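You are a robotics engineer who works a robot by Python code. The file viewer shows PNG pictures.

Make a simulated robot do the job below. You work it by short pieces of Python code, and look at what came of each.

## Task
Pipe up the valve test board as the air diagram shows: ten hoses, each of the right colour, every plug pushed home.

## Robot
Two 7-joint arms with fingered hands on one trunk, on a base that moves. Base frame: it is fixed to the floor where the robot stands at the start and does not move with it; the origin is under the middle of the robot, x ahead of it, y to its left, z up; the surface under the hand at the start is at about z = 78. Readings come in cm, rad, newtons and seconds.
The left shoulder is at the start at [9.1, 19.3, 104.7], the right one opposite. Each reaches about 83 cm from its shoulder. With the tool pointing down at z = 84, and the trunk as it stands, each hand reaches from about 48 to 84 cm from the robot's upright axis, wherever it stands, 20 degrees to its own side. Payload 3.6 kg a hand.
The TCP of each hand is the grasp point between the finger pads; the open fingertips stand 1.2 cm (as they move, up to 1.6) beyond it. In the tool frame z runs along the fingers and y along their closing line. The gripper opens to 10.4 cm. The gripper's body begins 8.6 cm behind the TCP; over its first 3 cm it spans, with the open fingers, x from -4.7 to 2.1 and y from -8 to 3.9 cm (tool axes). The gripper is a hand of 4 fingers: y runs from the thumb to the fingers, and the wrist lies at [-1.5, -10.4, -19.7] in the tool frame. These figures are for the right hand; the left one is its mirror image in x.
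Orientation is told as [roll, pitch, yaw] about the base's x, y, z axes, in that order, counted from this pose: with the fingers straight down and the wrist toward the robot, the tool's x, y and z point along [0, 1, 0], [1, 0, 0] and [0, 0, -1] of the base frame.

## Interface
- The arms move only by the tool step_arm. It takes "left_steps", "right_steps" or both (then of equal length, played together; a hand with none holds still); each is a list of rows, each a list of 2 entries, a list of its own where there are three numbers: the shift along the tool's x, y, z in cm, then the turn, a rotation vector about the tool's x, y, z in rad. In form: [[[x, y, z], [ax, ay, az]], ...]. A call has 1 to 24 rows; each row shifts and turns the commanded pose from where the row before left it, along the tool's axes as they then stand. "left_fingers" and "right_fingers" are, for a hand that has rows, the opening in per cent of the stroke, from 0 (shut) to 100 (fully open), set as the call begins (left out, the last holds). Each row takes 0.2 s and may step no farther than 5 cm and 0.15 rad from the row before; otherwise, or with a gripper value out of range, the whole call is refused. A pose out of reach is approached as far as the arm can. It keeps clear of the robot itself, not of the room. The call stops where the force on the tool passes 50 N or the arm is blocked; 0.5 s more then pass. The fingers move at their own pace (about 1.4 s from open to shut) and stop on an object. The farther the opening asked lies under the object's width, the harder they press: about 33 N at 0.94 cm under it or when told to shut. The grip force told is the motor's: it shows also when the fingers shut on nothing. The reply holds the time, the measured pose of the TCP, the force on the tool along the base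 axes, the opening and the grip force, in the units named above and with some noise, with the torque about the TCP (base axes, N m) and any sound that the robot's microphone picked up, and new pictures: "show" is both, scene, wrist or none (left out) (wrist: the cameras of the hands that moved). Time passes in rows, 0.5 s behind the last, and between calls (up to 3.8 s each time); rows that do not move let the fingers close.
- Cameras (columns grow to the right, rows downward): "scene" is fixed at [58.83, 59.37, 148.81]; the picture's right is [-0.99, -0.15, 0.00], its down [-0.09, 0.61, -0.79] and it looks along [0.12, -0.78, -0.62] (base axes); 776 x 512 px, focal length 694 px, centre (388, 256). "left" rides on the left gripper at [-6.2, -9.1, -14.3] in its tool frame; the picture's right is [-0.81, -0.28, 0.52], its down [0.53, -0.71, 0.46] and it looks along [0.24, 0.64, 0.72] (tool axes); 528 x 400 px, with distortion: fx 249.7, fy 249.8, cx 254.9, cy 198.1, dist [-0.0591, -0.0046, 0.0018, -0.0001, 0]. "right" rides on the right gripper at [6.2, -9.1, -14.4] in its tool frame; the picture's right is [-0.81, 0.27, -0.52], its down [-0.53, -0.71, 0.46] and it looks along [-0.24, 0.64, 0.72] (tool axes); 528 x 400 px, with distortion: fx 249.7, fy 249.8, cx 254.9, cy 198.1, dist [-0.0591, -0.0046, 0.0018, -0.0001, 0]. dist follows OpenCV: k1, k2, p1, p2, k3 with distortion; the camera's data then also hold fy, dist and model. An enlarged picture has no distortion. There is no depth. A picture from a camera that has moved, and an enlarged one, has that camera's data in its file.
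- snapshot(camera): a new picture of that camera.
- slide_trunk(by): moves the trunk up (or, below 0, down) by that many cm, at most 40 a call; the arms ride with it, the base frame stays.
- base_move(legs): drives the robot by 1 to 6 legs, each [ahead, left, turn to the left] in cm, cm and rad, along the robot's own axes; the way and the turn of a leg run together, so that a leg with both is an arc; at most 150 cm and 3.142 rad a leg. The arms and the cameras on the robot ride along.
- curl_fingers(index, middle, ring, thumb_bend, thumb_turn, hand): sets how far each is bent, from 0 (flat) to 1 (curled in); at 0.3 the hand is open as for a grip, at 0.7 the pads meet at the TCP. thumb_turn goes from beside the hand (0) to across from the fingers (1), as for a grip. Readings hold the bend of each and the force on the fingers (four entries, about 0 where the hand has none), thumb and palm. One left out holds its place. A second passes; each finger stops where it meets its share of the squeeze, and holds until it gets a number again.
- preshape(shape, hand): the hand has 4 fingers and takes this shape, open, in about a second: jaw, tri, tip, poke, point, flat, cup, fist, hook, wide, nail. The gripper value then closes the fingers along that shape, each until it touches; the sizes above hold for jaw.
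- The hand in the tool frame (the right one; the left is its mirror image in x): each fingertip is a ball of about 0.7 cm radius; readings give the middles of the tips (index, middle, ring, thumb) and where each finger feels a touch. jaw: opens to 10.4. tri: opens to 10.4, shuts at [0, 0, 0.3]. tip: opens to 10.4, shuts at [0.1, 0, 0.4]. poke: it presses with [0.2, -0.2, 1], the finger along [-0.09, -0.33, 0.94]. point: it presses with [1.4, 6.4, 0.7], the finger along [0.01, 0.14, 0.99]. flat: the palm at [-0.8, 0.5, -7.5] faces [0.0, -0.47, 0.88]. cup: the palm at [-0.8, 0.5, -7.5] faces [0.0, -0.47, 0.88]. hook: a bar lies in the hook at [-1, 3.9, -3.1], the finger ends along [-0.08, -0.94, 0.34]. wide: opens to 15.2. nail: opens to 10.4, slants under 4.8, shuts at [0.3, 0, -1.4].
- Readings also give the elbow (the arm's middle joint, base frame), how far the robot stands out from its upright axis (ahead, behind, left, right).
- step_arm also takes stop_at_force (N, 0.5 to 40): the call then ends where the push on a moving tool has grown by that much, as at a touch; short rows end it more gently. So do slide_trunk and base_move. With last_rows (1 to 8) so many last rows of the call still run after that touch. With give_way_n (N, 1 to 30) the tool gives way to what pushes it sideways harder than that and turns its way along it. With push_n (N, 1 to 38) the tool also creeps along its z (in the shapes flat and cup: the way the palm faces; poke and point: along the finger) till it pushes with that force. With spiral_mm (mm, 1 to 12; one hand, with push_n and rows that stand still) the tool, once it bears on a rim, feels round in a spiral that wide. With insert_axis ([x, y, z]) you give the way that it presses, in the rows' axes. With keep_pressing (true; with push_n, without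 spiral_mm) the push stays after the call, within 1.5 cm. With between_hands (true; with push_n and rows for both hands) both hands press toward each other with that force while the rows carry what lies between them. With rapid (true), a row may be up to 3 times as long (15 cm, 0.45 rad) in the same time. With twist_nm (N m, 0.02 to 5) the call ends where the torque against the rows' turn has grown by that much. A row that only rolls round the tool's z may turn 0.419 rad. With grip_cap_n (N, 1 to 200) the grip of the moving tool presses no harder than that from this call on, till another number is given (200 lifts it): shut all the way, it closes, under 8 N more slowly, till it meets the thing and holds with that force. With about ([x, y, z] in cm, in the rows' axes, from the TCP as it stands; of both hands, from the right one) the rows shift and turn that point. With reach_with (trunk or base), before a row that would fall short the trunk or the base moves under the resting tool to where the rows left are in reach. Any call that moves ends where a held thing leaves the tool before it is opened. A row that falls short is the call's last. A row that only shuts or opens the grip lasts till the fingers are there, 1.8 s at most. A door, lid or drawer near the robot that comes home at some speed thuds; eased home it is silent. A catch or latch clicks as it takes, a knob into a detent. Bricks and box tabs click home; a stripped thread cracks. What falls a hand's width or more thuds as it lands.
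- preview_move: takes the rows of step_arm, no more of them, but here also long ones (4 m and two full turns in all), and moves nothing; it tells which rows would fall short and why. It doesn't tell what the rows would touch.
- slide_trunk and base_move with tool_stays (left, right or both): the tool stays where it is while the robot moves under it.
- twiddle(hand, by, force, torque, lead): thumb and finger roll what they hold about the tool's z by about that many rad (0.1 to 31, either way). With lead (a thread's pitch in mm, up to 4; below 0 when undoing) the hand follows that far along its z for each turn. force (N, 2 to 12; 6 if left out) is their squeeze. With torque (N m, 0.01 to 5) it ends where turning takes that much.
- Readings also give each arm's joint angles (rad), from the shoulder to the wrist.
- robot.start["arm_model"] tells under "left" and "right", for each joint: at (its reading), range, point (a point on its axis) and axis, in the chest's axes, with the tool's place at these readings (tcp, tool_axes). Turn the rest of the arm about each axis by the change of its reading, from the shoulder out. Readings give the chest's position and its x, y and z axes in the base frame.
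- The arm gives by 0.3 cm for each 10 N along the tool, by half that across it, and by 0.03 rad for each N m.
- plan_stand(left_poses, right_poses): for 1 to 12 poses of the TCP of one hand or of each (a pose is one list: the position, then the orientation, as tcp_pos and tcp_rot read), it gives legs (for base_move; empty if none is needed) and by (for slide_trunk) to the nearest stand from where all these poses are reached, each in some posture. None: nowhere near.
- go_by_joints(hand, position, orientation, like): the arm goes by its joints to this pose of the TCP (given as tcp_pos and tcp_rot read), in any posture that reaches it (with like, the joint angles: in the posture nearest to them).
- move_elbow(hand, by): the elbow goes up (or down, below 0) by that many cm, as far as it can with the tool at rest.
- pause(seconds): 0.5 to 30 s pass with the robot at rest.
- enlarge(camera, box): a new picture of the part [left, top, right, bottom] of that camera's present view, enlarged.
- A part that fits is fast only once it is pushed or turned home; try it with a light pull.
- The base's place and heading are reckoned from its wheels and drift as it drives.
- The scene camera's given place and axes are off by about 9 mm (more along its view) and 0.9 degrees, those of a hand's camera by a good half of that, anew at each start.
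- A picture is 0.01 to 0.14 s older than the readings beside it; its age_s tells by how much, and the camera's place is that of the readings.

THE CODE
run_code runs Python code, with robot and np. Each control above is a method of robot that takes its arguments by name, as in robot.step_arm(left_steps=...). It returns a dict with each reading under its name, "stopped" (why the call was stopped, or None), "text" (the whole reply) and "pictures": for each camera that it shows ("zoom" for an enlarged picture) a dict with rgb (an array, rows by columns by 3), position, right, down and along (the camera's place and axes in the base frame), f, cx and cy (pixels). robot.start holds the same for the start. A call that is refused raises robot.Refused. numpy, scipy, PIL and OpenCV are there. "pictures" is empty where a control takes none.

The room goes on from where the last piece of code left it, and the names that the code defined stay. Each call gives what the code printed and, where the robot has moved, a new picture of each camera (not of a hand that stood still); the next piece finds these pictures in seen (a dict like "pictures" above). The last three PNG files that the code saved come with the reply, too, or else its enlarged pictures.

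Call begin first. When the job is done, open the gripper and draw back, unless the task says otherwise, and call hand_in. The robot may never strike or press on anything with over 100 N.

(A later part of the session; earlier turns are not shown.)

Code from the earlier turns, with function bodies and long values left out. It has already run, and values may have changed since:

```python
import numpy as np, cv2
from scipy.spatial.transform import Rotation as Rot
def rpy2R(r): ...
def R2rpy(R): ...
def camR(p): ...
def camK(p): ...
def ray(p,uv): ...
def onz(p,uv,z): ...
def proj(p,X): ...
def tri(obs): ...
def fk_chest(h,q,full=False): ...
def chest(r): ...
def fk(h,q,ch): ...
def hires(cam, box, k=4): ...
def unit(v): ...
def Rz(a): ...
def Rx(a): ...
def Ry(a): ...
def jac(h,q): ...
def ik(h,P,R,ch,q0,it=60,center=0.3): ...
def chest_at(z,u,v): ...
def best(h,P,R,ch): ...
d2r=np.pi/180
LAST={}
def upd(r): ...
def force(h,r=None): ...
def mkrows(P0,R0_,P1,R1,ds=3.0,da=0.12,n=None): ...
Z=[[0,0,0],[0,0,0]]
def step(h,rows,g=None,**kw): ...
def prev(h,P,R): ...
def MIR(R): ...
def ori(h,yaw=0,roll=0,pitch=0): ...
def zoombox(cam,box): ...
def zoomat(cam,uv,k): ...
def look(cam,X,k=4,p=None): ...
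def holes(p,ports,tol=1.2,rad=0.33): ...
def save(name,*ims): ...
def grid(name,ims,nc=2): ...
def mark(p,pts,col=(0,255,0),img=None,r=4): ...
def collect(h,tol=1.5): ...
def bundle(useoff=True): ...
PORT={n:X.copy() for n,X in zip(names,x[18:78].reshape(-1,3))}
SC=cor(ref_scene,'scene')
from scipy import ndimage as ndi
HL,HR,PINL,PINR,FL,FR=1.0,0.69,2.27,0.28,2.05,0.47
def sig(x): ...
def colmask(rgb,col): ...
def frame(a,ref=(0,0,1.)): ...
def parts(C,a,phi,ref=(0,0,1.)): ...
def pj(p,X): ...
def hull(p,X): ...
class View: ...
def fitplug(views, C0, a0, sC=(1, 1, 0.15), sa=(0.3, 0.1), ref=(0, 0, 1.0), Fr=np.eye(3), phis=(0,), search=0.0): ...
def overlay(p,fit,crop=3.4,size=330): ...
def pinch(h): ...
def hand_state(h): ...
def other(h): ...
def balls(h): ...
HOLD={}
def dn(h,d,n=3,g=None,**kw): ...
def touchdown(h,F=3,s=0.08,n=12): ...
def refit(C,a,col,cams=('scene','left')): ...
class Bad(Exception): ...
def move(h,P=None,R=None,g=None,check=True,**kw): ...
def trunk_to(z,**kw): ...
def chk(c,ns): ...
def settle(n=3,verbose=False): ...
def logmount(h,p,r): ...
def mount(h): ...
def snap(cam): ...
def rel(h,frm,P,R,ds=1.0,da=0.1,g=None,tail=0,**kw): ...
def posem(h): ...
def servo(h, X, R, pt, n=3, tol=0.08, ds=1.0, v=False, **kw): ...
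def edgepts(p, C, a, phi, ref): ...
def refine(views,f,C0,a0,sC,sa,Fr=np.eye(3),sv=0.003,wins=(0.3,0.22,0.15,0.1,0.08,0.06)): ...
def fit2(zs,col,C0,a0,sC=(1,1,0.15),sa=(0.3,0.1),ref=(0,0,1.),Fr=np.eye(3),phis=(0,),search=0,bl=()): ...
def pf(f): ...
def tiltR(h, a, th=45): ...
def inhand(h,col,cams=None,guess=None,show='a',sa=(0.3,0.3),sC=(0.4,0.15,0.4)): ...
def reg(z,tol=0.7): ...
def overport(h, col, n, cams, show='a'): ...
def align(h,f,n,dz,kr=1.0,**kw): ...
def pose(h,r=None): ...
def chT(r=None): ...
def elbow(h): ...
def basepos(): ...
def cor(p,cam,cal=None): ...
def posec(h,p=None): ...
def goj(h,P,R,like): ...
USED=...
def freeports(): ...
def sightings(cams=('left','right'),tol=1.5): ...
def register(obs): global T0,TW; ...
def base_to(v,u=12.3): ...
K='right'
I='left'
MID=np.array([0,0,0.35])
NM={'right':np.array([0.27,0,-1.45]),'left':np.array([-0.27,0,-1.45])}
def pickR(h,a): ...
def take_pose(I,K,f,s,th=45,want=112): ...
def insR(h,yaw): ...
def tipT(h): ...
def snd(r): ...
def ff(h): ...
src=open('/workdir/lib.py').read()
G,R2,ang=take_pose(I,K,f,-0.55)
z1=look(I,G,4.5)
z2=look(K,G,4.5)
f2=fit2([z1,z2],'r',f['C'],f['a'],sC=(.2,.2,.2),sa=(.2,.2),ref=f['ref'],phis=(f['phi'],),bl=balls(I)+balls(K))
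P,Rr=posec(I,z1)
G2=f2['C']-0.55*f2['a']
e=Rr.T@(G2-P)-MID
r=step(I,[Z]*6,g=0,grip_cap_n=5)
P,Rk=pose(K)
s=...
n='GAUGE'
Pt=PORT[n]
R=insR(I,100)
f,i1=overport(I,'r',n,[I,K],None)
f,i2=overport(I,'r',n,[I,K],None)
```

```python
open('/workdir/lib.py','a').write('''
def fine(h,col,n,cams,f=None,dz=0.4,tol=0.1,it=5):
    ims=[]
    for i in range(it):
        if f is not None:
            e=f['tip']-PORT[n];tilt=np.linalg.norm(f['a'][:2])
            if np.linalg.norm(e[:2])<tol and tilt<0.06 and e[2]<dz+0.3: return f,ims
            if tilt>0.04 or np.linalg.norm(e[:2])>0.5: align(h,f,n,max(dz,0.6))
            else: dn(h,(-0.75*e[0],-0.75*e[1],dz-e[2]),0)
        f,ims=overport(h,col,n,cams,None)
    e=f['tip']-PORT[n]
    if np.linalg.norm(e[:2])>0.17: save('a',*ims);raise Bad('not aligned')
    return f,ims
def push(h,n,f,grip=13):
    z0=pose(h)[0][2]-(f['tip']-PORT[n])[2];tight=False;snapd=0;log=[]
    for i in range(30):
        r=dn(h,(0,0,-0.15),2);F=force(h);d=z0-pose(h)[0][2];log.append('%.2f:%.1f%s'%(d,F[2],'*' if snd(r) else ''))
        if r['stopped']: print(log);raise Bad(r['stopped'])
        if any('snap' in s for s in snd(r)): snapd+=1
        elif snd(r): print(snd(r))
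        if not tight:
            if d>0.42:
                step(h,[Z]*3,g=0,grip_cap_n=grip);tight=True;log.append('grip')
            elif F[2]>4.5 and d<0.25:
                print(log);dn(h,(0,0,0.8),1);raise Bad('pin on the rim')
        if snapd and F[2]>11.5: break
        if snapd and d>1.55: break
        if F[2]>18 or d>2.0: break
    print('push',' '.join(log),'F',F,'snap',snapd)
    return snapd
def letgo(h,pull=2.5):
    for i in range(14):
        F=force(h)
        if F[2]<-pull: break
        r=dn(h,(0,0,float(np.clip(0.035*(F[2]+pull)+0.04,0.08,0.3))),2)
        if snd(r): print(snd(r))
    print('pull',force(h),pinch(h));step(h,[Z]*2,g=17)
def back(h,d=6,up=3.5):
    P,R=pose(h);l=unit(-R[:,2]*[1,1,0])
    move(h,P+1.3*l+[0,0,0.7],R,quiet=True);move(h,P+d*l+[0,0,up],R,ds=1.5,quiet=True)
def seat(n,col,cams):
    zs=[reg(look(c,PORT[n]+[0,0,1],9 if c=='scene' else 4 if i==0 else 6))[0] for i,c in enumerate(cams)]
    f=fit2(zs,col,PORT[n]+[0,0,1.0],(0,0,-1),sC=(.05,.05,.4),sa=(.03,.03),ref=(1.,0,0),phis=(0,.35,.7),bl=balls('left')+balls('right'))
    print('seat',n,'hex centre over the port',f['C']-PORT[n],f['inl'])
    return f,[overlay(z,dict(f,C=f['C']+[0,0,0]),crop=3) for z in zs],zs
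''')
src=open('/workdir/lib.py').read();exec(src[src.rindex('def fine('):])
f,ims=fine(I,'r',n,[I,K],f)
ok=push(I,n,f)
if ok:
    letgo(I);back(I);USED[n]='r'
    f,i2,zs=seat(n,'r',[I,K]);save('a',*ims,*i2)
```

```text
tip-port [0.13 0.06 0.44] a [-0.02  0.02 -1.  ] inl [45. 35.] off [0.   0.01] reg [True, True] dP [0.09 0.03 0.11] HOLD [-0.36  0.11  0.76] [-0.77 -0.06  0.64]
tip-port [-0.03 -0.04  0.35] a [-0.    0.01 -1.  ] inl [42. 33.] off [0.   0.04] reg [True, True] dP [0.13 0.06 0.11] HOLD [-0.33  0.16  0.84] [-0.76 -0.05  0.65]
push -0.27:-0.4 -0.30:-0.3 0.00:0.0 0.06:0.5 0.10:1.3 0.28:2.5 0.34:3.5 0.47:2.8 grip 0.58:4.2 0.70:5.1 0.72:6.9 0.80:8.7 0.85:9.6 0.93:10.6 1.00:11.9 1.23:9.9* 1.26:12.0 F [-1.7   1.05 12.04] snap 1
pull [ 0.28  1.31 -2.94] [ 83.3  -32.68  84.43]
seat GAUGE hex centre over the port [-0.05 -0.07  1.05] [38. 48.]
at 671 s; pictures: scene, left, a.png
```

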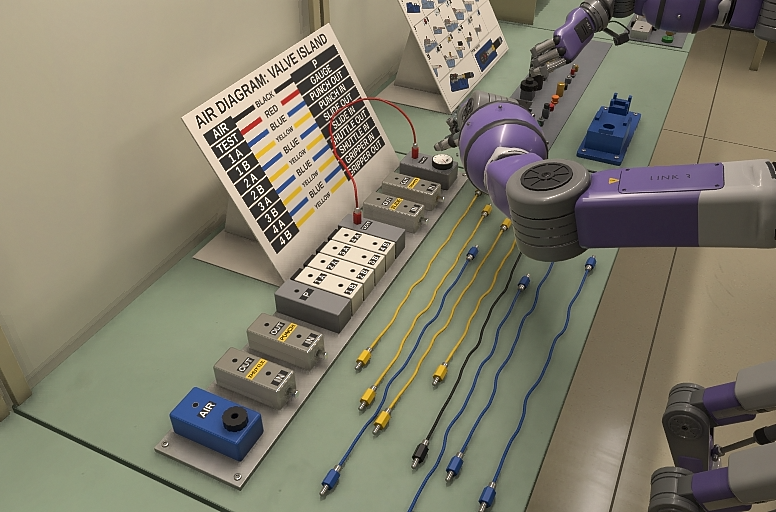

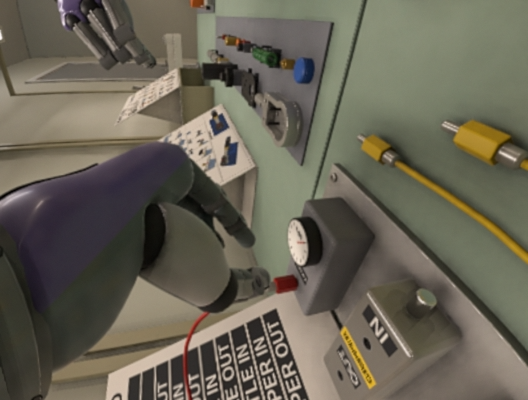

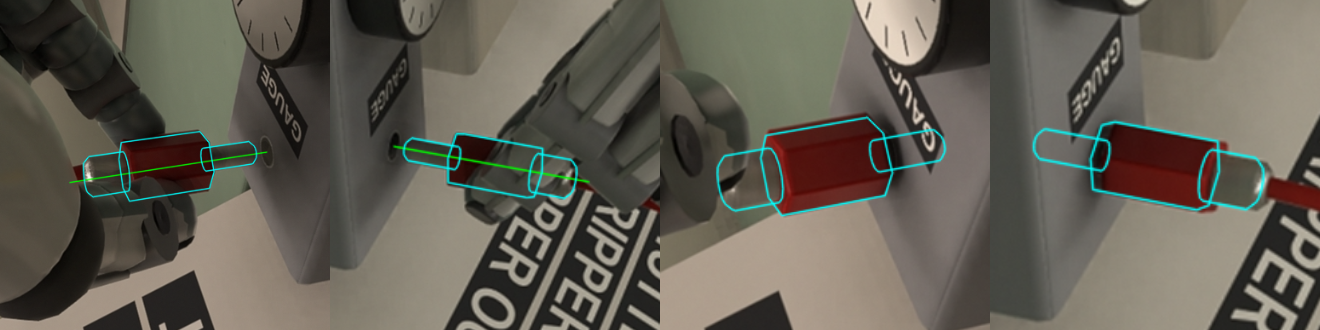

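```python
ims=[]
for n in ('TEST','GAUGE'):
    z=look('scene',PORT[n]+[0,0,1],14);z2,e=reg(look('scene',PORT[n]+[0,0,1],5));
    z=dict(z,cx=z['cx']+e[0]*z['f'],cy=z['cy']+e[1]*z['f'])
    f=fit2([z],'r',PORT[n]+[0,0,1.0],(0,0,-1),sC=(.02,.02,.4),sa=(.03,.03),ref=(1.,0,0),phis=(0,.35,.7));print(n,f['C']-PORT[n],f['inl'])
    ims+=[z['rgb'][:,180:600],overlay(z,f,crop=2.6,size=420)]
save('a',*ims)
```

```text
TEST [-0. -0.  1.] [38.]
GAUGE [-0.01 -0.    1.21] [46.]
at 671 s; pictures: a.png
```

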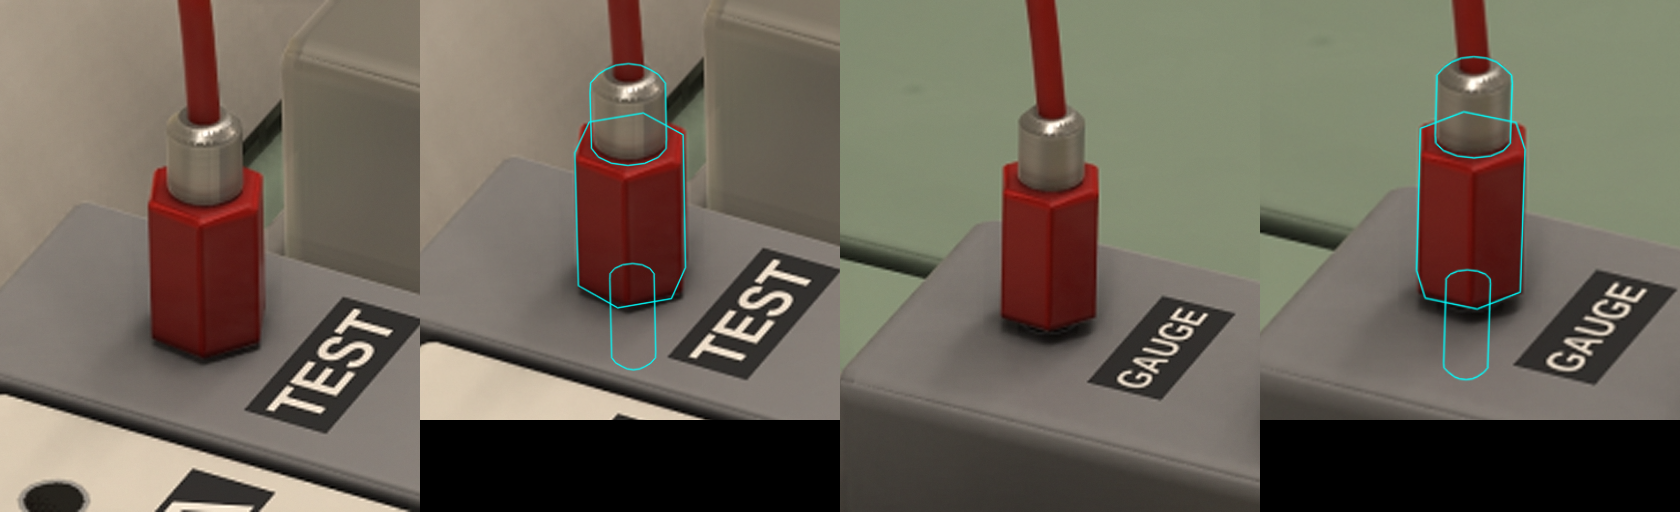

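```python
n='GAUGE';h=I;R=pose(h)[1];l=unit(-R[:,2]*[1,1,0]);G=PORT[n]+[0,0,1.75]
servo(h,G+1.5*l+[0,0,0.8],R,MID,n=1)
servo(h,G,R,MID,n=3,ds=0.5,stop_at_force=3);hand_state(h)
step(h,[Z]*6,g=0,grip_cap_n=6);step(h,[Z]*3,g=0,grip_cap_n=17);hand_state(h)
z0=pose(h)[0][2]
for i in range(14):
    r=dn(h,(0,0,-0.15),2);F=force(h)
    print(i,'dz %.2f'%(pose(h)[0][2]-z0),F,ff(h),snd(r))
    if F[2]>18 or z0-pose(h)[0][2]>0.65: break
def unload(h):
    for i in range(12):
        F=force(h)
        if F[2]<2.5: break
        dn(h,(0,0,float(np.clip(0.03*F[2],0.1,0.4))),2)
    step(h,[Z]*2,g=17)
unload(h);back(h)
def seatS(n,col):
    z=look('scene',PORT[n]+[0,0,1],14);z=dict(z,cx=z['cx']+e0[0]*z['f'],cy=z['cy']+e0[1]*z['f'])
    f=fit2([z],col,PORT[n]+[0,0,1.0],(0,0,-1),sC=(.02,.02,.4),sa=(.03,.03),ref=(1.,0,0),phis=(0,.35,.7));print(n,f['C']-PORT[n],f['inl'])
    return z['rgb'][:,180:600]
e0=e;print(e0*1000)
save('a',seatS(n,'r'))
```

```text
left pinch [ 83.31 -32.84  84.4 ] w 1.77 gf 0.1 ff [0.0, 0.1, 0.1, 0.0, 0.0, 0.0] F [ 0.31 -0.32  0.6 ] tips [0.02, 1.53, 0.36] [0.06, -1.63, 0.29]
left pinch [ 83.28 -32.79  84.27] w 0.77 gf 17.0 ff [16.9, 0.1, 0.0, 0.1, 17.1, 0.0] F [0.54 0.34 0.24] tips [-0.12, 1.01, 0.39] [-0.05, -1.18, 0.3]
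0 dz -0.03 [0.04 1.12 1.04] (16.7, 17.4) []
1 dz -0.05 [-0.06  0.36  3.58] (16.9, 17.4) []
2 dz -0.08 [-0.44  1.17  5.3 ] (16.8, 17.9) []
3 dz -0.09 [ 0.38 -0.11  6.94] (16.7, 17.4) []
4 dz -0.11 [-0.33  0.53  9.26] (16.8, 17.3) []
5 dz -0.21 [-0.58 -0.1   9.02] (17.1, 17.2) []
6 dz -0.40 [-0.91  0.71 10.02] (16.9, 18.1) []
7 dz -0.45 [-3.6   2.63 14.74] (17.0, 19.7) []
8 dz -0.36 [-1.29  0.97 16.84] (17.4, 19.4) []
9 dz -0.49 [-3.12  2.66 18.12] (15.8, 18.5) []
[ 0.01 -0.14]
GAUGE [0.   0.   1.01] [44.]
at 691 s; pictures: scene, left, a.png
```

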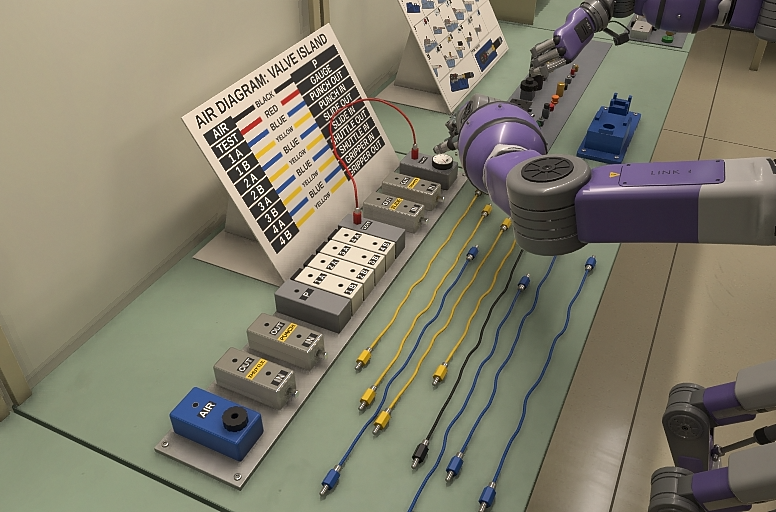

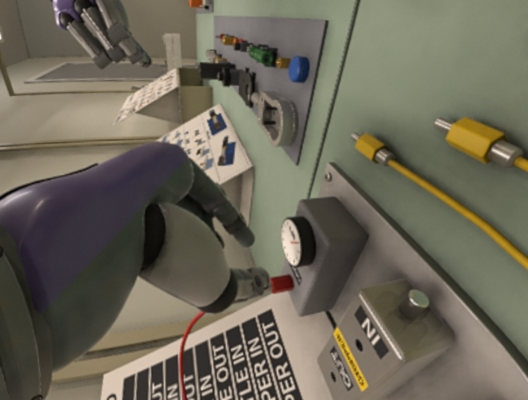

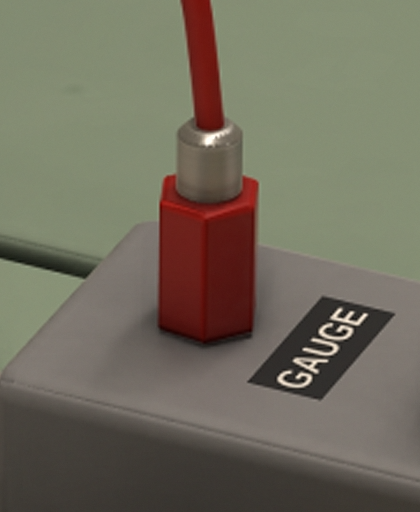

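```python
open('/workdir/lib.py','a').write('''
NAT=np.array([1.0,0.9,-0.6,2.05,1.0,-1.3,0.7])
def sgn(h): return 1 if h=='left' else -1
def home(h,z=104,force_=False):
    bv=basepos()[0][1];P=np.array([57,bv+sgn(h)*30,z]);R=ori(h,10,15,0)
    try: move(h,P,R,quiet=True)
    except Bad as e:
        if not str(e).startswith('reach'): raise
        P0=pose(h)[0];print('home by joints from',P0)
        if P0[2]<99 or P0[0]>66: move(h,[min(P0[0],62),P0[1],max(P0[2],101)],None,quiet=True)
        goj(h,P,R,NAT)
    q=np.array(LAST[h+'_joint angles'])
    if force_ or q[5]>0 or q[4]<-0.5 or q[1]>1.7 or q[0]<0.1 or q[0]>2.1: goj(h,P,R,NAT)
def push(h,n,f,grip=17):
    z0=pose(h)[0][2]-(f['tip']-PORT[n])[2];tight=False;snapd=0;log=[]
    for i in range(34):
        r=dn(h,(0,0,-0.15),2);F=force(h);d=z0-pose(h)[0][2];log.append('%.2f:%.1f%s'%(d,F[2],'*' if snd(r) else ''))
        if r['stopped']: print(log);raise Bad(r['stopped'])
        if any('snap' in s for s in snd(r)): snapd+=1
        elif snd(r): print(snd(r))
        if not tight:
            if d>0.45:
                step(h,[Z]*2,g=0,grip_cap_n=10);tight=1;log.append('grip')
            elif F[2]>5 and d<0.28:
                print(log);dn(h,(0,0,0.8),1);raise Bad('pin on the rim')
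        elif tight==1 and d>0.65: step(h,[Z]*2,g=0,grip_cap_n=grip);tight=2
        if snapd and (F[2]>16.5 or d>1.75): break
        if F[2]>21 or d>2.0: break
    print('push',' '.join(log[-14:]),'F',F,'snap',snapd)
    return snapd
def unload(h):
    for i in range(12):
        F=force(h)
        if F[2]<2.5: break
        dn(h,(0,0,float(np.clip(0.03*F[2],0.1,0.4))),2)
    step(h,[Z]*2,g=17)
def seatS(n,col):
    z=look('scene',PORT[n]+[0,0,1],14);z=dict(z,cy=z['cy']-0.00014*z['f'])
    f=fit2([z],col,PORT[n]+[0,0,1.0],(0,0,-1),sC=(.02,.02,.4),sa=(.03,.03),ref=(1.,0,0),phis=(0,.35,.7));print('seat (scene)',n,f['C']-PORT[n],f['inl'])
    return cv2.resize(z['rgb'][:,180:600],None,fx=330/512,fy=330/512,interpolation=cv2.INTER_AREA)
def hover(K,col,C,a,flat=True,s=0.5):
    C=np.array(C,float);a=unit(a)
    if LAST[K+'_shape']!='nail': upd(robot.preshape(shape='nail',hand=K))
    step(K,[Z],g=19)
    R=pickR(K,a);G=C+s*a
    move(K,G+[0,0,11]+a-R@NM[K],R,quiet=True)
    move(K,G+[0,0,3.2]+1.2*a-R@NM[K],R)
    z=look(K,C,3.8);f=fit2([z],col,C,a,sC=(1,1,.03 if flat else .3),sa=(.3,.03 if flat else .15),bl=balls(K),search=0.8,phis=(0,) if flat else (0,.35,.7));print('plug',pf(f))
    return f,[overlay(z,f,crop=4.5)]
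def grab(K,col,f,s=0.5,zmax=78.93):
    R=pickR(K,f['a']);G=f['C']+s*f['a']
    servo(K,G+[0,0,0.75],R,NM[K],n=3,tol=0.12,stop_at_force=3)
    touchdown(K,2.5);p0=pinch(K)
    r=step(K,[Z]*8,g=0,grip_cap_n=5,push_n=3);p1=pinch(K)
    print('down',p0-G,'closed',p1-G,'z %.2f'%p1[2],ff(K),r['stopped'])
    if min(ff(K))<1 or p1[2]>zmax: save('a',look(K,G,4));raise Bad('poor grip')
    dn(K,(0,0,0.5),0);dn(K,(0,0,0.7),2);upd(robot.pause(seconds=6));print('held',ff(K),LAST[K+'_fingertips'][0],LAST[K+'_fingertips'][3])
    if min(ff(K))<1: raise Bad('lost')
    HOLD[K]=(NM[K]+[-sgn(K)*s,-0.1,0.3],np.array([sgn(K)*1.,0,0]))
    return inhand(K,col,[K],show=None,sa=(.15,.1),sC=(.3,.1,.3))
def held(h):
    if min(ff(h))<1: raise Bad(h+' lost the plug')
def present(K,Hc,yaw=0):
    P,R=pose(K);RK=ori(K,yaw,90,0);Hc=np.array(Hc,float);P1=Hc-RK@HOLD[K][0]
    move(K,P+[0,0,6]+0.15*(P1-P)*[1,1,0],None,ds=1.2,quiet=True);held(K)
    P,R=pose(K);Rm=Rot.from_matrix([R,RK]).mean().as_matrix()
    move(K,(P+P1)/2+[0,0,1.5],Rm,ds=1.2,da=0.08,quiet=True);held(K)
    move(K,P1,RK,ds=1.2,da=0.08);held(K)
def ready(I,K,col,yaw=115):
    if LAST[I+'_shape']!='tip': upd(robot.preshape(shape='tip',hand=I))
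    step(I,[Z],g=20)
    P,R=pose(K);Hc=P+R@HOLD[K][0];RI=ori(I,yaw,-45,0)
    move(I,Hc+[-6,sgn(I)*14,10],ori(I,yaw-35,-25,0),quiet=True)
    move(I,Hc+[0,0,3.2]-6*RI[:,2],RI);held(K)
    return inhand(K,col,[K,I],sa=(0.2,0.2),show=None)
def take(I,K,col,f,s=-0.55):
    G,R,ang=take_pose(I,K,f,s);print('take angle %.0f'%ang)
    servo(I,G-2.2*R[:,2],R,MID,n=1);held(K)
    zs=[look(I,G,4.5),look(K,G,4.5)]
    f=fit2(zs,col,f['C'],f['a'],sC=(.25,.25,.25),sa=(.1,.1),ref=f['ref'],phis=(f['phi'],),bl=balls(I)+balls(K));ims=[overlay(z,f) for z in zs]
    G,R2,ang=take_pose(I,K,f,s,want=ang)
    servo(I,G,R2,MID,n=2,ds=0.5,tol=0.12,stop_at_force=3);held(K)
    for k in range(3):
        zs=[look(I,G,4.5),look(K,G,4.5)]
        f2=fit2(zs,col,f['C'],f['a'],sC=(.2,.2,.2),sa=(.12,.12),ref=f['ref'],phis=(f['phi'],),bl=balls(I)+balls(K))
        P,Rr=posec(I,zs[0]);e=Rr.T@(f2['C']+s*f2['a']-P)-MID;print('offset in tool',e,'a',Rr.T@f2['a'],f2['inl'])
        if np.linalg.norm(e)>0.7 or f2['inl'][0]<20: save('a',*ims,*[overlay(z,f2) for z in zs]);raise Bad('hand-over fit')
        if np.linalg.norm(e*[1,.6,1])<0.14 or k==2: break
        step(I,[[(0.75*e).tolist(),[0,0,0]]],stop_at_force=3)
    ims.append(overlay(zs[0],f2))
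    r=step(I,[Z]*6,g=0,grip_cap_n=5);print('closed',ff(I),LAST[I+'_fingertips'][0],LAST[I+'_fingertips'][3],'K',ff(K));held(I)
    step(K,[Z]*2,g=24);held(I)
    P,Rk=pose(K);move(K,P-5*Rk[:,2]+[0,0,-0.5],Rk,ds=1.0,quiet=True);held(I)
    aa=unit([-sgn(I),0,1]);HOLD[I]=(MID-s*aa,aa);step(I,[Z],g=0,grip_cap_n=6)
    f,i2=inhand(I,col,[I,K],show=None,sa=(.2,.2))
    return f,ims+i2
def observe(K,n,off=(-14,22,12)):
    Pt=PORT[n]+np.array(off)*[1,sgn(K),1];P,R=pose(K)
    move(K,[min(P[0],62),P[1]+sgn(K)*10,P[2]+5],ori(K,15,55,0),quiet=True)
    move(K,[64,(Pt[1]+pose(K)[0][1])/2,100],ori(K,65,-5,0),quiet=True)
    move(K,Pt,ori(K,100,-55,0))
def carry(I,K,col,n,yaw=95,via=(-7,0,8)):
    R=insR(I,yaw);Pt=PORT[n]
    move(I,Pt+via-R@tipT(I),R,ds=1.5,quiet=True);held(I)
    move(I,Pt+[0,0,3.5]-R@tipT(I),R,ds=1.5,stop_at_force=4);held(I)
    servo(I,Pt+[0,0,1.1],R,tipT(I),n=1,stop_at_force=3);held(I)
    return overport(I,col,n,[I,K],None)
''')
src=open('/workdir/lib.py').read();exec(src[src.rindex('NAT=np.array'):])
move('left',(68,-22,100),ori('left',70,-25,0),quiet=True)
home('right');home('left')
base_to(-8);o1=sightings()
trunk_to(122)
move('right',(60,-24,101),ori('right',-10,15,0));move('left',(60,28,98),ori('left',0,20,0))
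register([o1,sightings()])
```

```text
goj None [ 1.15  1.61 -0.29  2.09  1.74 -1.14  0.45] [ 22.74 -67.83 114.87]
base None (array([11.85, -7.53]), np.float64(0.0172335317192594))
trunk [13.42, -12.4, 122.23] None
right at [ 60.06 -24.21 101.49] err 0.54 0.006 F [ 0.03 -0.1   0.  ] elb [ 33.75 -50.75 107.52] q [ 1.13  0.92 -0.59  2.28  0.8  -1.57  1.2 ]
left at [60.31 28.18 98.11] err 0.37 0.005 F [-0.02  0.41  0.3 ] elb [ 21.69  42.15 118.53] q [ 0.94  1.47 -0.62  1.85  1.55 -0.79  0.41]
register [ 0.13 -0.27 -0.  ] rms 0.56 n [31, 23, 30, 16] view offs [-0.5  0.3  1.   0.4  4.6  0.3 -1.6  0.2] base (array([11.97, -7.71]), np.float64(0.01617035837203884))
at 710 s; pictures: scene, right, left, 1118_zoom.png, 1120_zoom.png, 1121_zoom.png
```

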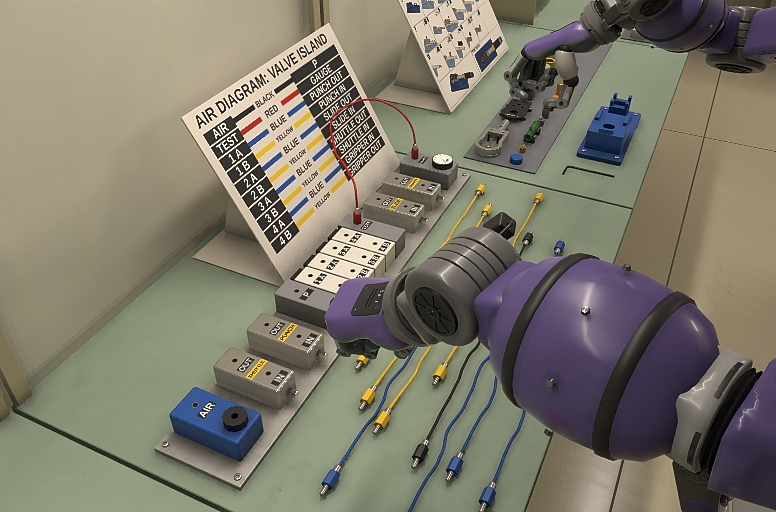

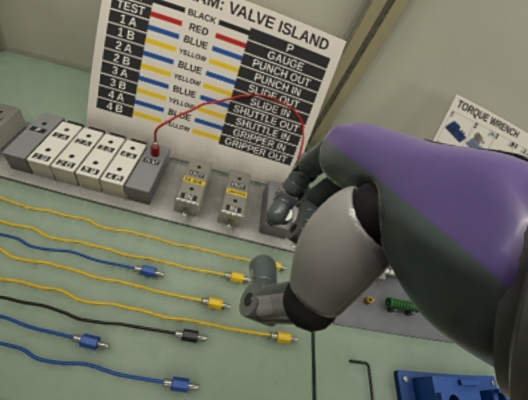

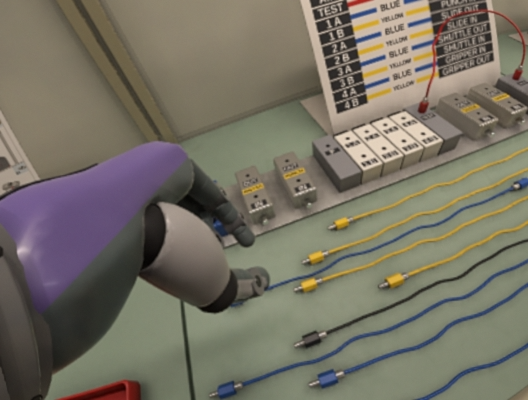

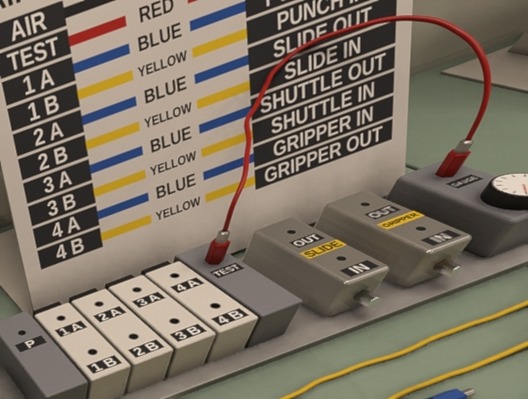

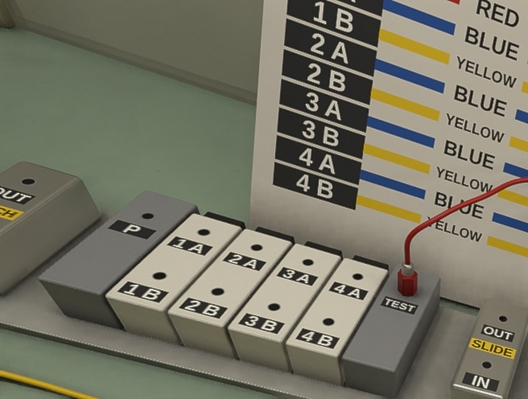

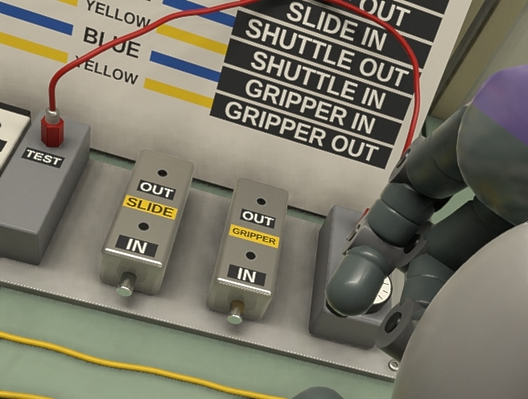

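```python
K,I,col='left','right','b'
C=onz(cor(seen['left'],'left'),(227,390),78.6);print(C)
f,i1=hover(K,col,C,(0,1,0))
f,i2=grab(K,col,f)
present(K,(57,17,93))
f,i3=ready(I,K,col)
save('a',*i1,*i2,*i3)
```

```text
[55.   36.92 78.6 ]
left at [54.92 38.66 80.49] err 0.27 0.003 F [-0.73 -0.01  0.9 ] elb [ 20.86  42.66 116.55] q [ 0.66  1.46 -0.85  1.68  1.04 -0.37  0.48]
plug C [55.09 37.17 78.6 ] a [-0.01  1.    0.  ] phi -0.32 inl [44.] off [0.]
down [ 0.04 -0.05  0.11] closed [-0.   -0.15  0.18] z 78.79 (5.6, 3.8) None
held (4.2, 3.5) [-0.26, 1.12, -1.45] [-0.31, -1.45, -1.57]
inhand C [-0.9  -0.06 -1.3 ] a [ 1.    0.01 -0.06] theta -93.5 tip [ 1.39 -0.05 -1.44] phi 0.77 [42.] [0.]
left at [57.02 15.54 92.11] err 0.17 0.008 F [0.04 0.22 0.1 ] elb [19.04 34.79 99.85] q [ 0.35  0.86 -0.18  1.51  2.63 -0.89 -0.33]
right at [ 53.17  14.97 100.52] err 0.13 0.004 F [ 0.68 -0.52 -0.2 ] elb [ 47.8  -28.39 109.45] q [ 1.6   0.14 -1.39  1.94  0.75 -0.96 -0.44]
inhand C [-0.87 -0.06 -1.16] a [ 1.    0.05 -0.07] theta -93.9 tip [ 1.42  0.05 -1.32] phi 0.25 [49. 46.] [0.   0.02]
at 749 s; pictures: scene, right, left, a.png
```

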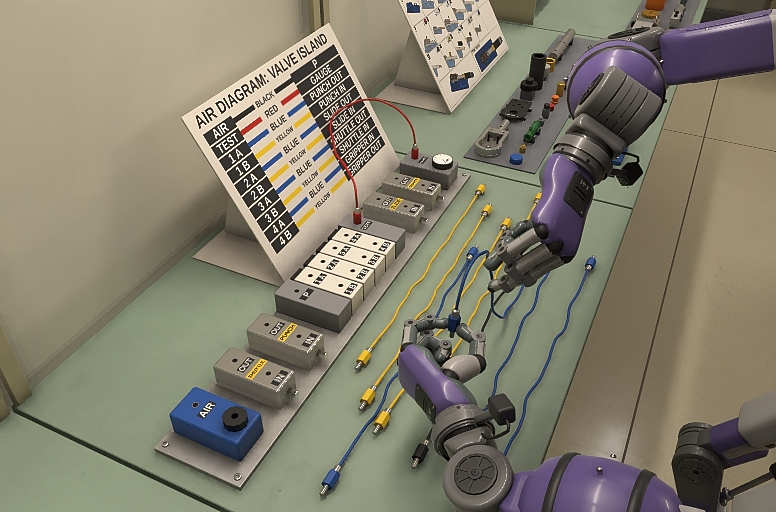

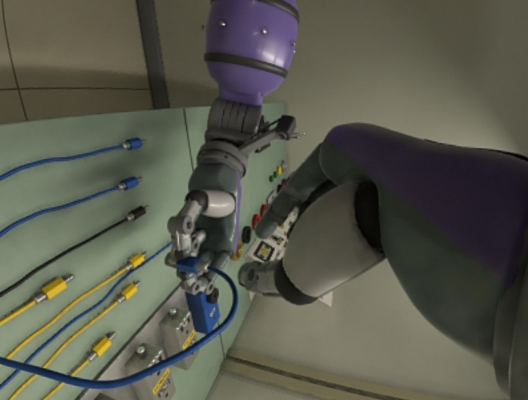

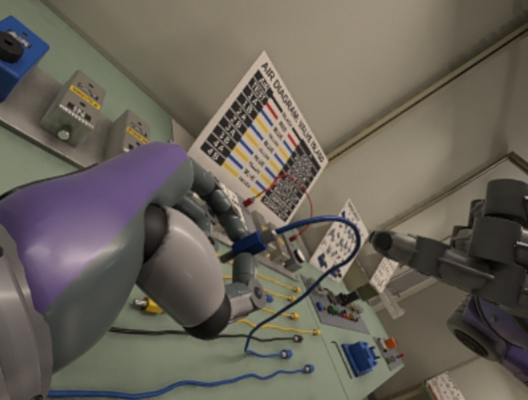

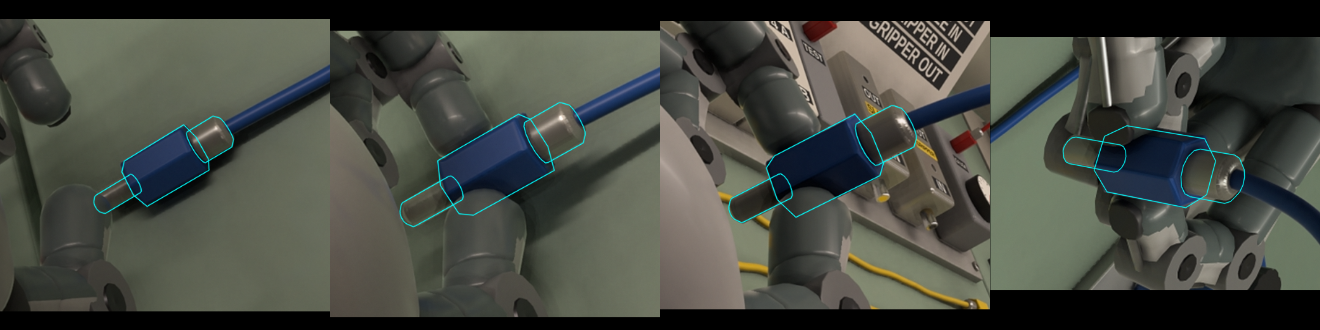

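```python
open('/workdir/lib.py','a').write('''
def ridge(zs,col,f,bl=()):
    a,e1,e2=frame(f['a'],f['ref']);ps=np.arange(0,360,2)*d2r;ss=np.linspace(-.8,.8,17);tot=np.zeros(180)
    N=np.outer(np.cos(ps),e1)+np.outer(np.sin(ps),e2)
    for k,z in enumerate(zs):
        v=View(z,col,f['C'],balls=bl);L=cv2.GaussianBlur(np.log(z['rgb'].astype(np.float32).sum(2)+25),(0,0),max(.6,.02*v.sc))
        M=cv2.erode(cv2.morphologyEx((colmask(z['rgb'],col)>.5).astype(np.uint8),cv2.MORPH_CLOSE,np.ones((5,5),np.uint8)),np.ones((2*int(.08*v.sc)+1,)*2,np.uint8))*(v.occ==0)
        X=(f['C']+0.675*N[:,None,:]+ss[None,:,None]*a).reshape(-1,3);q=pj(z,X)+(f['offs'][k] if 'offs' in f else 0)
        t=pj(z,np.array([f['C'],f['C']+a*.1]));t=unit(t[1]-t[0]);nn=np.array([-t[1],t[0]])*0.045*v.sc
        def S(im,q): q=q.astype(np.float32).reshape(180,17,2);return cv2.remap(im.astype(np.float32),q[...,0],q[...,1],cv2.INTER_LINEAR)
        m=S(M,q)>.9;c,l,r=S(L,q),S(L,q-nn),S(L,q+nn)
        face=N@unit(z['position']-f['C']-a*(a@(z['position']-f['C'])))
        d1=((r-l)*m).sum(1)/(m.sum(1)+2);d2=((2*c-r-l)*m).sum(1)/(m.sum(1)+2)
        g=(np.abs(d1)+np.maximum(d2,0))*(face>0.3)*(m.sum(1)>4);tot+=g/(g.max()+0.1)
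    fold=ndi.gaussian_filter1d(tot.reshape(6,30).sum(0),1.2,mode='wrap');j=fold.argmax()
    return (ps[j]+np.pi/6)%(np.pi/3)-np.pi/6,fold.max()/(np.median(fold)+1e-6)
''')
src=open('/workdir/lib.py').read()
src=src.replace("return dict(C=C,a=a,phi=phi,ref=ref,inl=np.round(inl),","return dict(C=C,a=a,phi=phi,ref=ref,offs=off,inl=np.round(inl),");open('/workdir/lib.py','w').write(src)
exec(src[src.index('def refine'):src.index('def fit2')]);exec(src[src.rindex('def ridge'):])
zs=[look(K,f['C'],4.5),look(I,f['C'],5.5)];bl=balls(I)+balls(K)
f=fit2(zs,col,f['C'],f['a'],sC=(.25,.25,.25),sa=(.1,.1),ref=f['ref'],phis=(0,.35,.7),bl=bl);print(pf(f))
print(ridge(zs,col,f,bl),ridge(zs[:1],col,f,bl),ridge(zs[1:],col,dict(f,offs=f['offs'][1:]),bl))
def ridgeov(z,f,phi):
    im=z['rgb'].copy();a,e1,e2=frame(f['a'],f['ref'])
    for k in range(6):
        n=np.cos(phi+k*np.pi/3)*e1+np.sin(phi+k*np.pi/3)*e2
        if n@(z['position']-f['C'])>0: im=mark(z,[f['C']+.675*n+s*a for s in (-.8,0,.8)],img=im,r=1)
    return im
save('a',*[ridgeov(z,f,ridge(zs,col,f,bl)[0]) for z in zs])
```

```text
C [56.92 16.65 93.01] a [ 0.04  0.07 -1.  ] phi 0.26 inl [49. 44.] off [0.   0.02]
(np.float64(0.4188790204786391), np.float64(4.022247056321416)) (np.float64(0.4188790204786391), np.float64(12.045589156502823)) (np.float64(0.3839724354387525), np.float64(3.422992982933131))
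at 749 s; pictures: a.png
```

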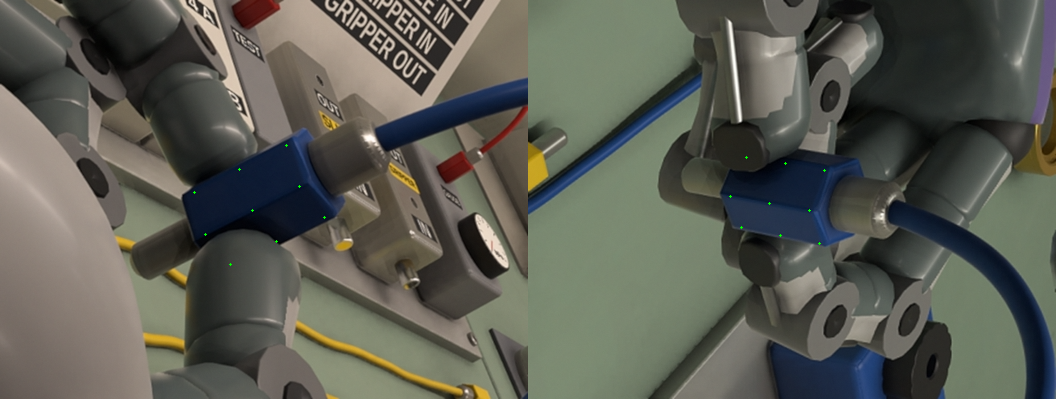

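```python
src=open('/workdir/lib.py').read()
src=src.replace("""    return max(o,key=q)
""","""    g=max(o,key=q)
    if 'ridge' in globals():
        ph,cf=ridge(zs,col,g,bl);g['cf']=cf
        if cf>2.2: g['phi']=ph
    return g
""");open('/workdir/lib.py','w').write(src)
exec(src[src.index('def fit2'):src.index('def pf(')])
f['phi']=0.41
f,ims=take(I,K,col,f)
save('a',*ims)
```

```text
take angle 96
offset in tool [ 0.   -0.08 -0.06] a [ 0.72 -0.01  0.69] [39. 23.]
closed (5.9, 5.6) [0.09, 1.1, 0.42] [-0.01, -1.34, 0.31] K (3.9, 3.6)
inhand C [ 0.54 -0.02  0.74] a [0.7  0.   0.71] theta 44.8 tip [ 2.16 -0.01  2.37] phi -0.07 [37. 34.] [0.   0.04]
at 759 s; pictures: scene, right, left, a.png
```

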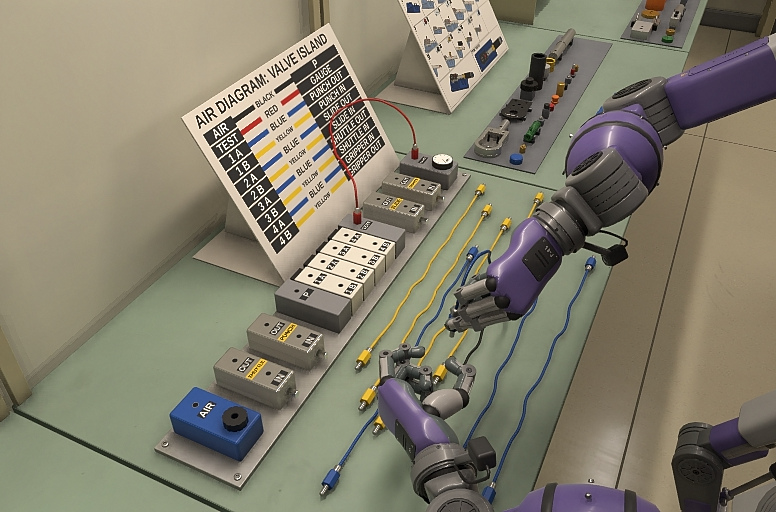

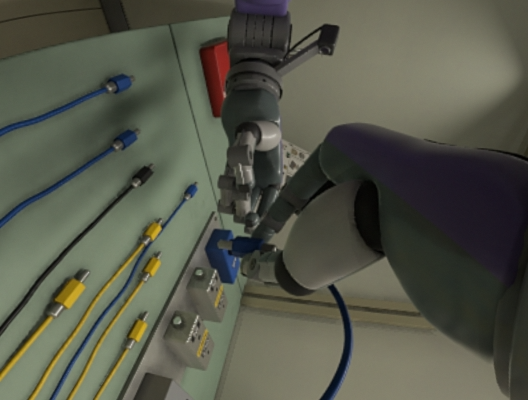

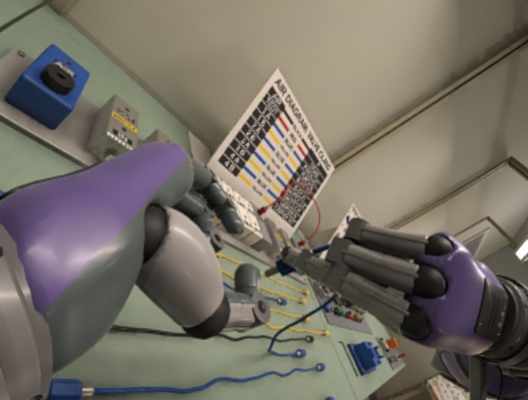

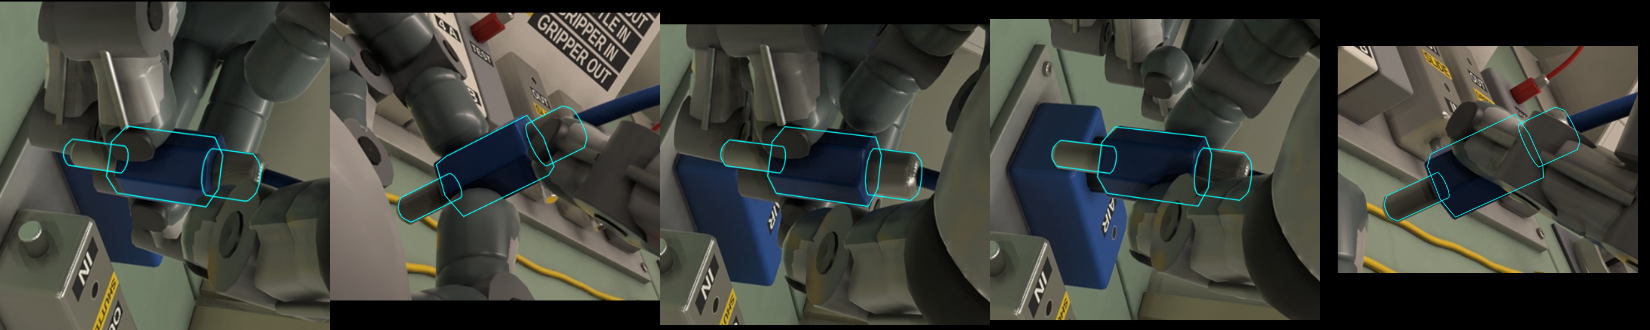

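```python
open('/workdir/lib.py','a').write('''
def toport(I,K,col,n,yaw=92,zt=114,off=(-14,22,12),via=(-7,0,8)):
    P,R=pose(I);Pt=PORT[n]
    move(I,[65,0.35*P[1]+0.65*Pt[1],95],insR(I,yaw+5),ds=1.5,quiet=True);held(I)
    observe(K,n,off)
    trunk_to(zt,tool_stays='both');held(I)
    return carry(I,K,col,n,yaw,via)
def insert(I,K,col,n,f,ims=()):
    f,i2=fine(I,col,n,[I,K],f);i2=i2 or list(ims)
    if not push(I,n,f): save('a',*i2,look(I,PORT[n],4));raise Bad('no snap')
    unload(I);back(I);USED[n]=col
    g,i3,zs=seat(n,col,[I,K])
    return list(i2)+i3
''')
src=open('/workdir/lib.py').read();exec(src[src.rindex('def toport'):])
n='2A'
f,i1=toport(I,K,col,n)
ims=insert(I,K,col,n,f,i1)
save('a',*ims,seatS(n,col))
```

```text
left at [69.18 24.32 94.62] err 0.29 0.003 F [-0.32 -0.31  0.2 ] elb [ 27.36  35.4  102.73] q [ 0.78  0.89 -0.13  1.51  1.79 -1.11 -2.2 ]
trunk [15.21, -12.97, 114.11] None
right at [83.33  2.22 89.15] err 0.16 0.002 F [ 1.21  0.48 -0.9 ] elb [ 50.39 -29.03 104.28] q [ 1.8   0.17 -1.31  1.07  1.17 -0.64 -0.99]
tip-port [ 0.12 -0.11  0.88] a [-0.01 -0.01 -1.  ] inl [42. 31.] off [0.   0.04] reg [True, True] dP [ 0.01 -0.06 -0.1 ] HOLD [ 0.46 -0.06  0.8 ] [ 0.71 -0.01  0.7 ]
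tip-port [0.08 0.01 0.41] a [-0.   -0.01 -1.  ] inl [42. 31.] off [0.   0.02] reg [True, True] dP [-0.05  0.02 -0.06] HOLD [ 0.47 -0.1   0.74] [ 0.71 -0.01  0.71]
push 0.55:2.7 grip 0.59:3.7 0.77:3.6 0.92:5.4 0.95:7.1 1.14:9.1 1.17:9.2 1.20:11.2 1.14:13.6 1.62:11.4* 1.64:13.4 1.66:14.9 1.57:17.2 F [-2.25 -1.56 17.23] snap 1
seat 2A hex centre over the port [ 0.01 -0.01  1.02] [37. 52.]
seat (scene) 2A [-0.   -0.    0.98] [42.]
at 800 s; pictures: scene, right, left, a.png
```

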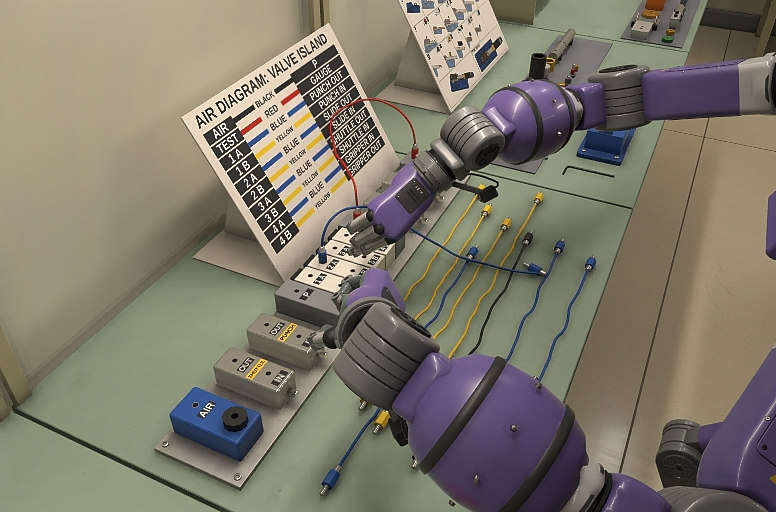

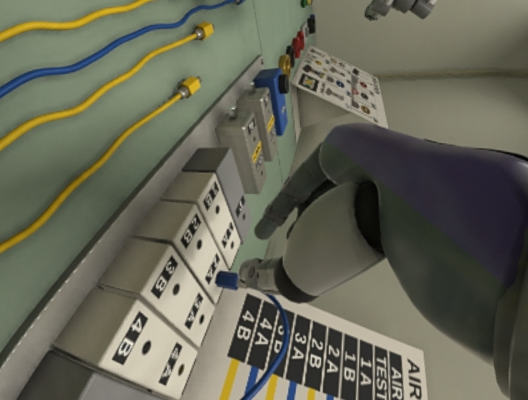

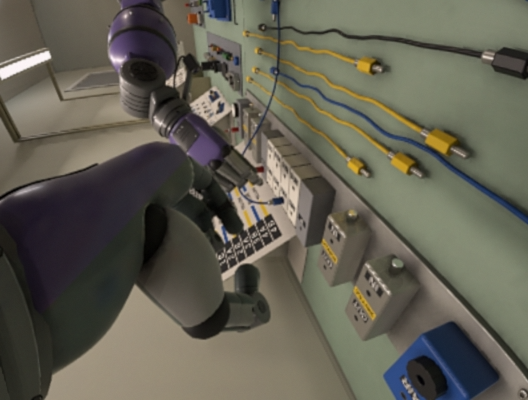

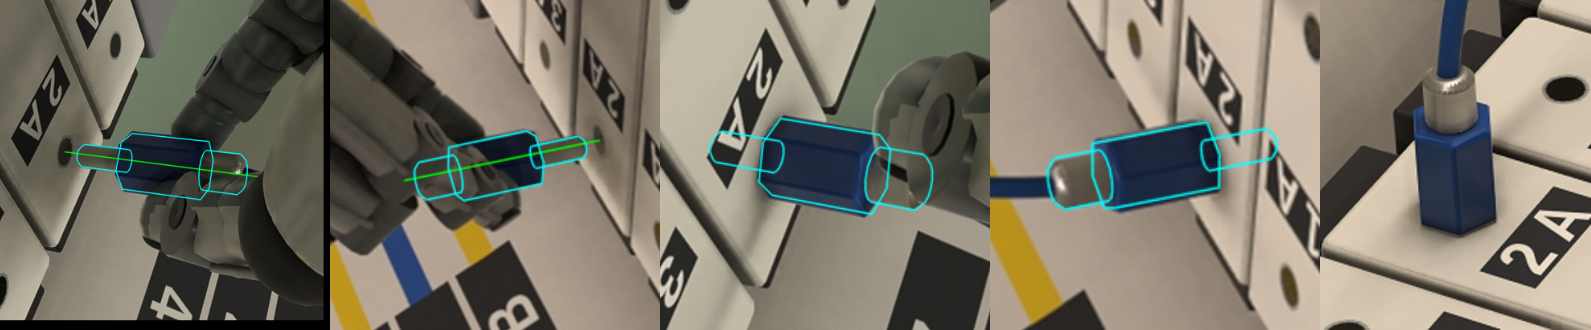

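```python
open('/workdir/lib.py','a').write('''
def clear(I,K,zt=124):
    P,R=pose(I);move(I,[P[0]-7,P[1],P[2]+9],None,ds=2,quiet=True)
    P,R=pose(K);move(K,[62,P[1],101],ori(K,65,-15,0),quiet=True)
    P,R=pose(I);move(I,[62,P[1],102],ori(I,60,-20,0),quiet=True)
    home(K,102);home(I,102);trunk_to(zt)
def peek(h,C,k=3.0):
    return look(h,np.array(C,float),k)
''')
src=open('/workdir/lib.py').read();exec(src[src.rindex('def clear'):])
clear(I,K,122)
C=onz(SC,(535,268),78.7);print(C)
move('right',(56,-22,96),ori('right',-20,10,0))
z=peek('right',C,3);save('a',z)
```

```text
trunk [13.6, -12.43, 121.64] None
[ 54.27 -15.32  78.7 ]
right at [ 55.8  -22.15  96.45] err 0.52 0.004 F [-0.05 -0.85 -0.3 ] elb [ 34.78 -47.93 103.71] q [ 1.08  0.8  -0.78  2.43  0.5  -1.84  1.45]
at 814 s; pictures: scene, right, left, a.png
```

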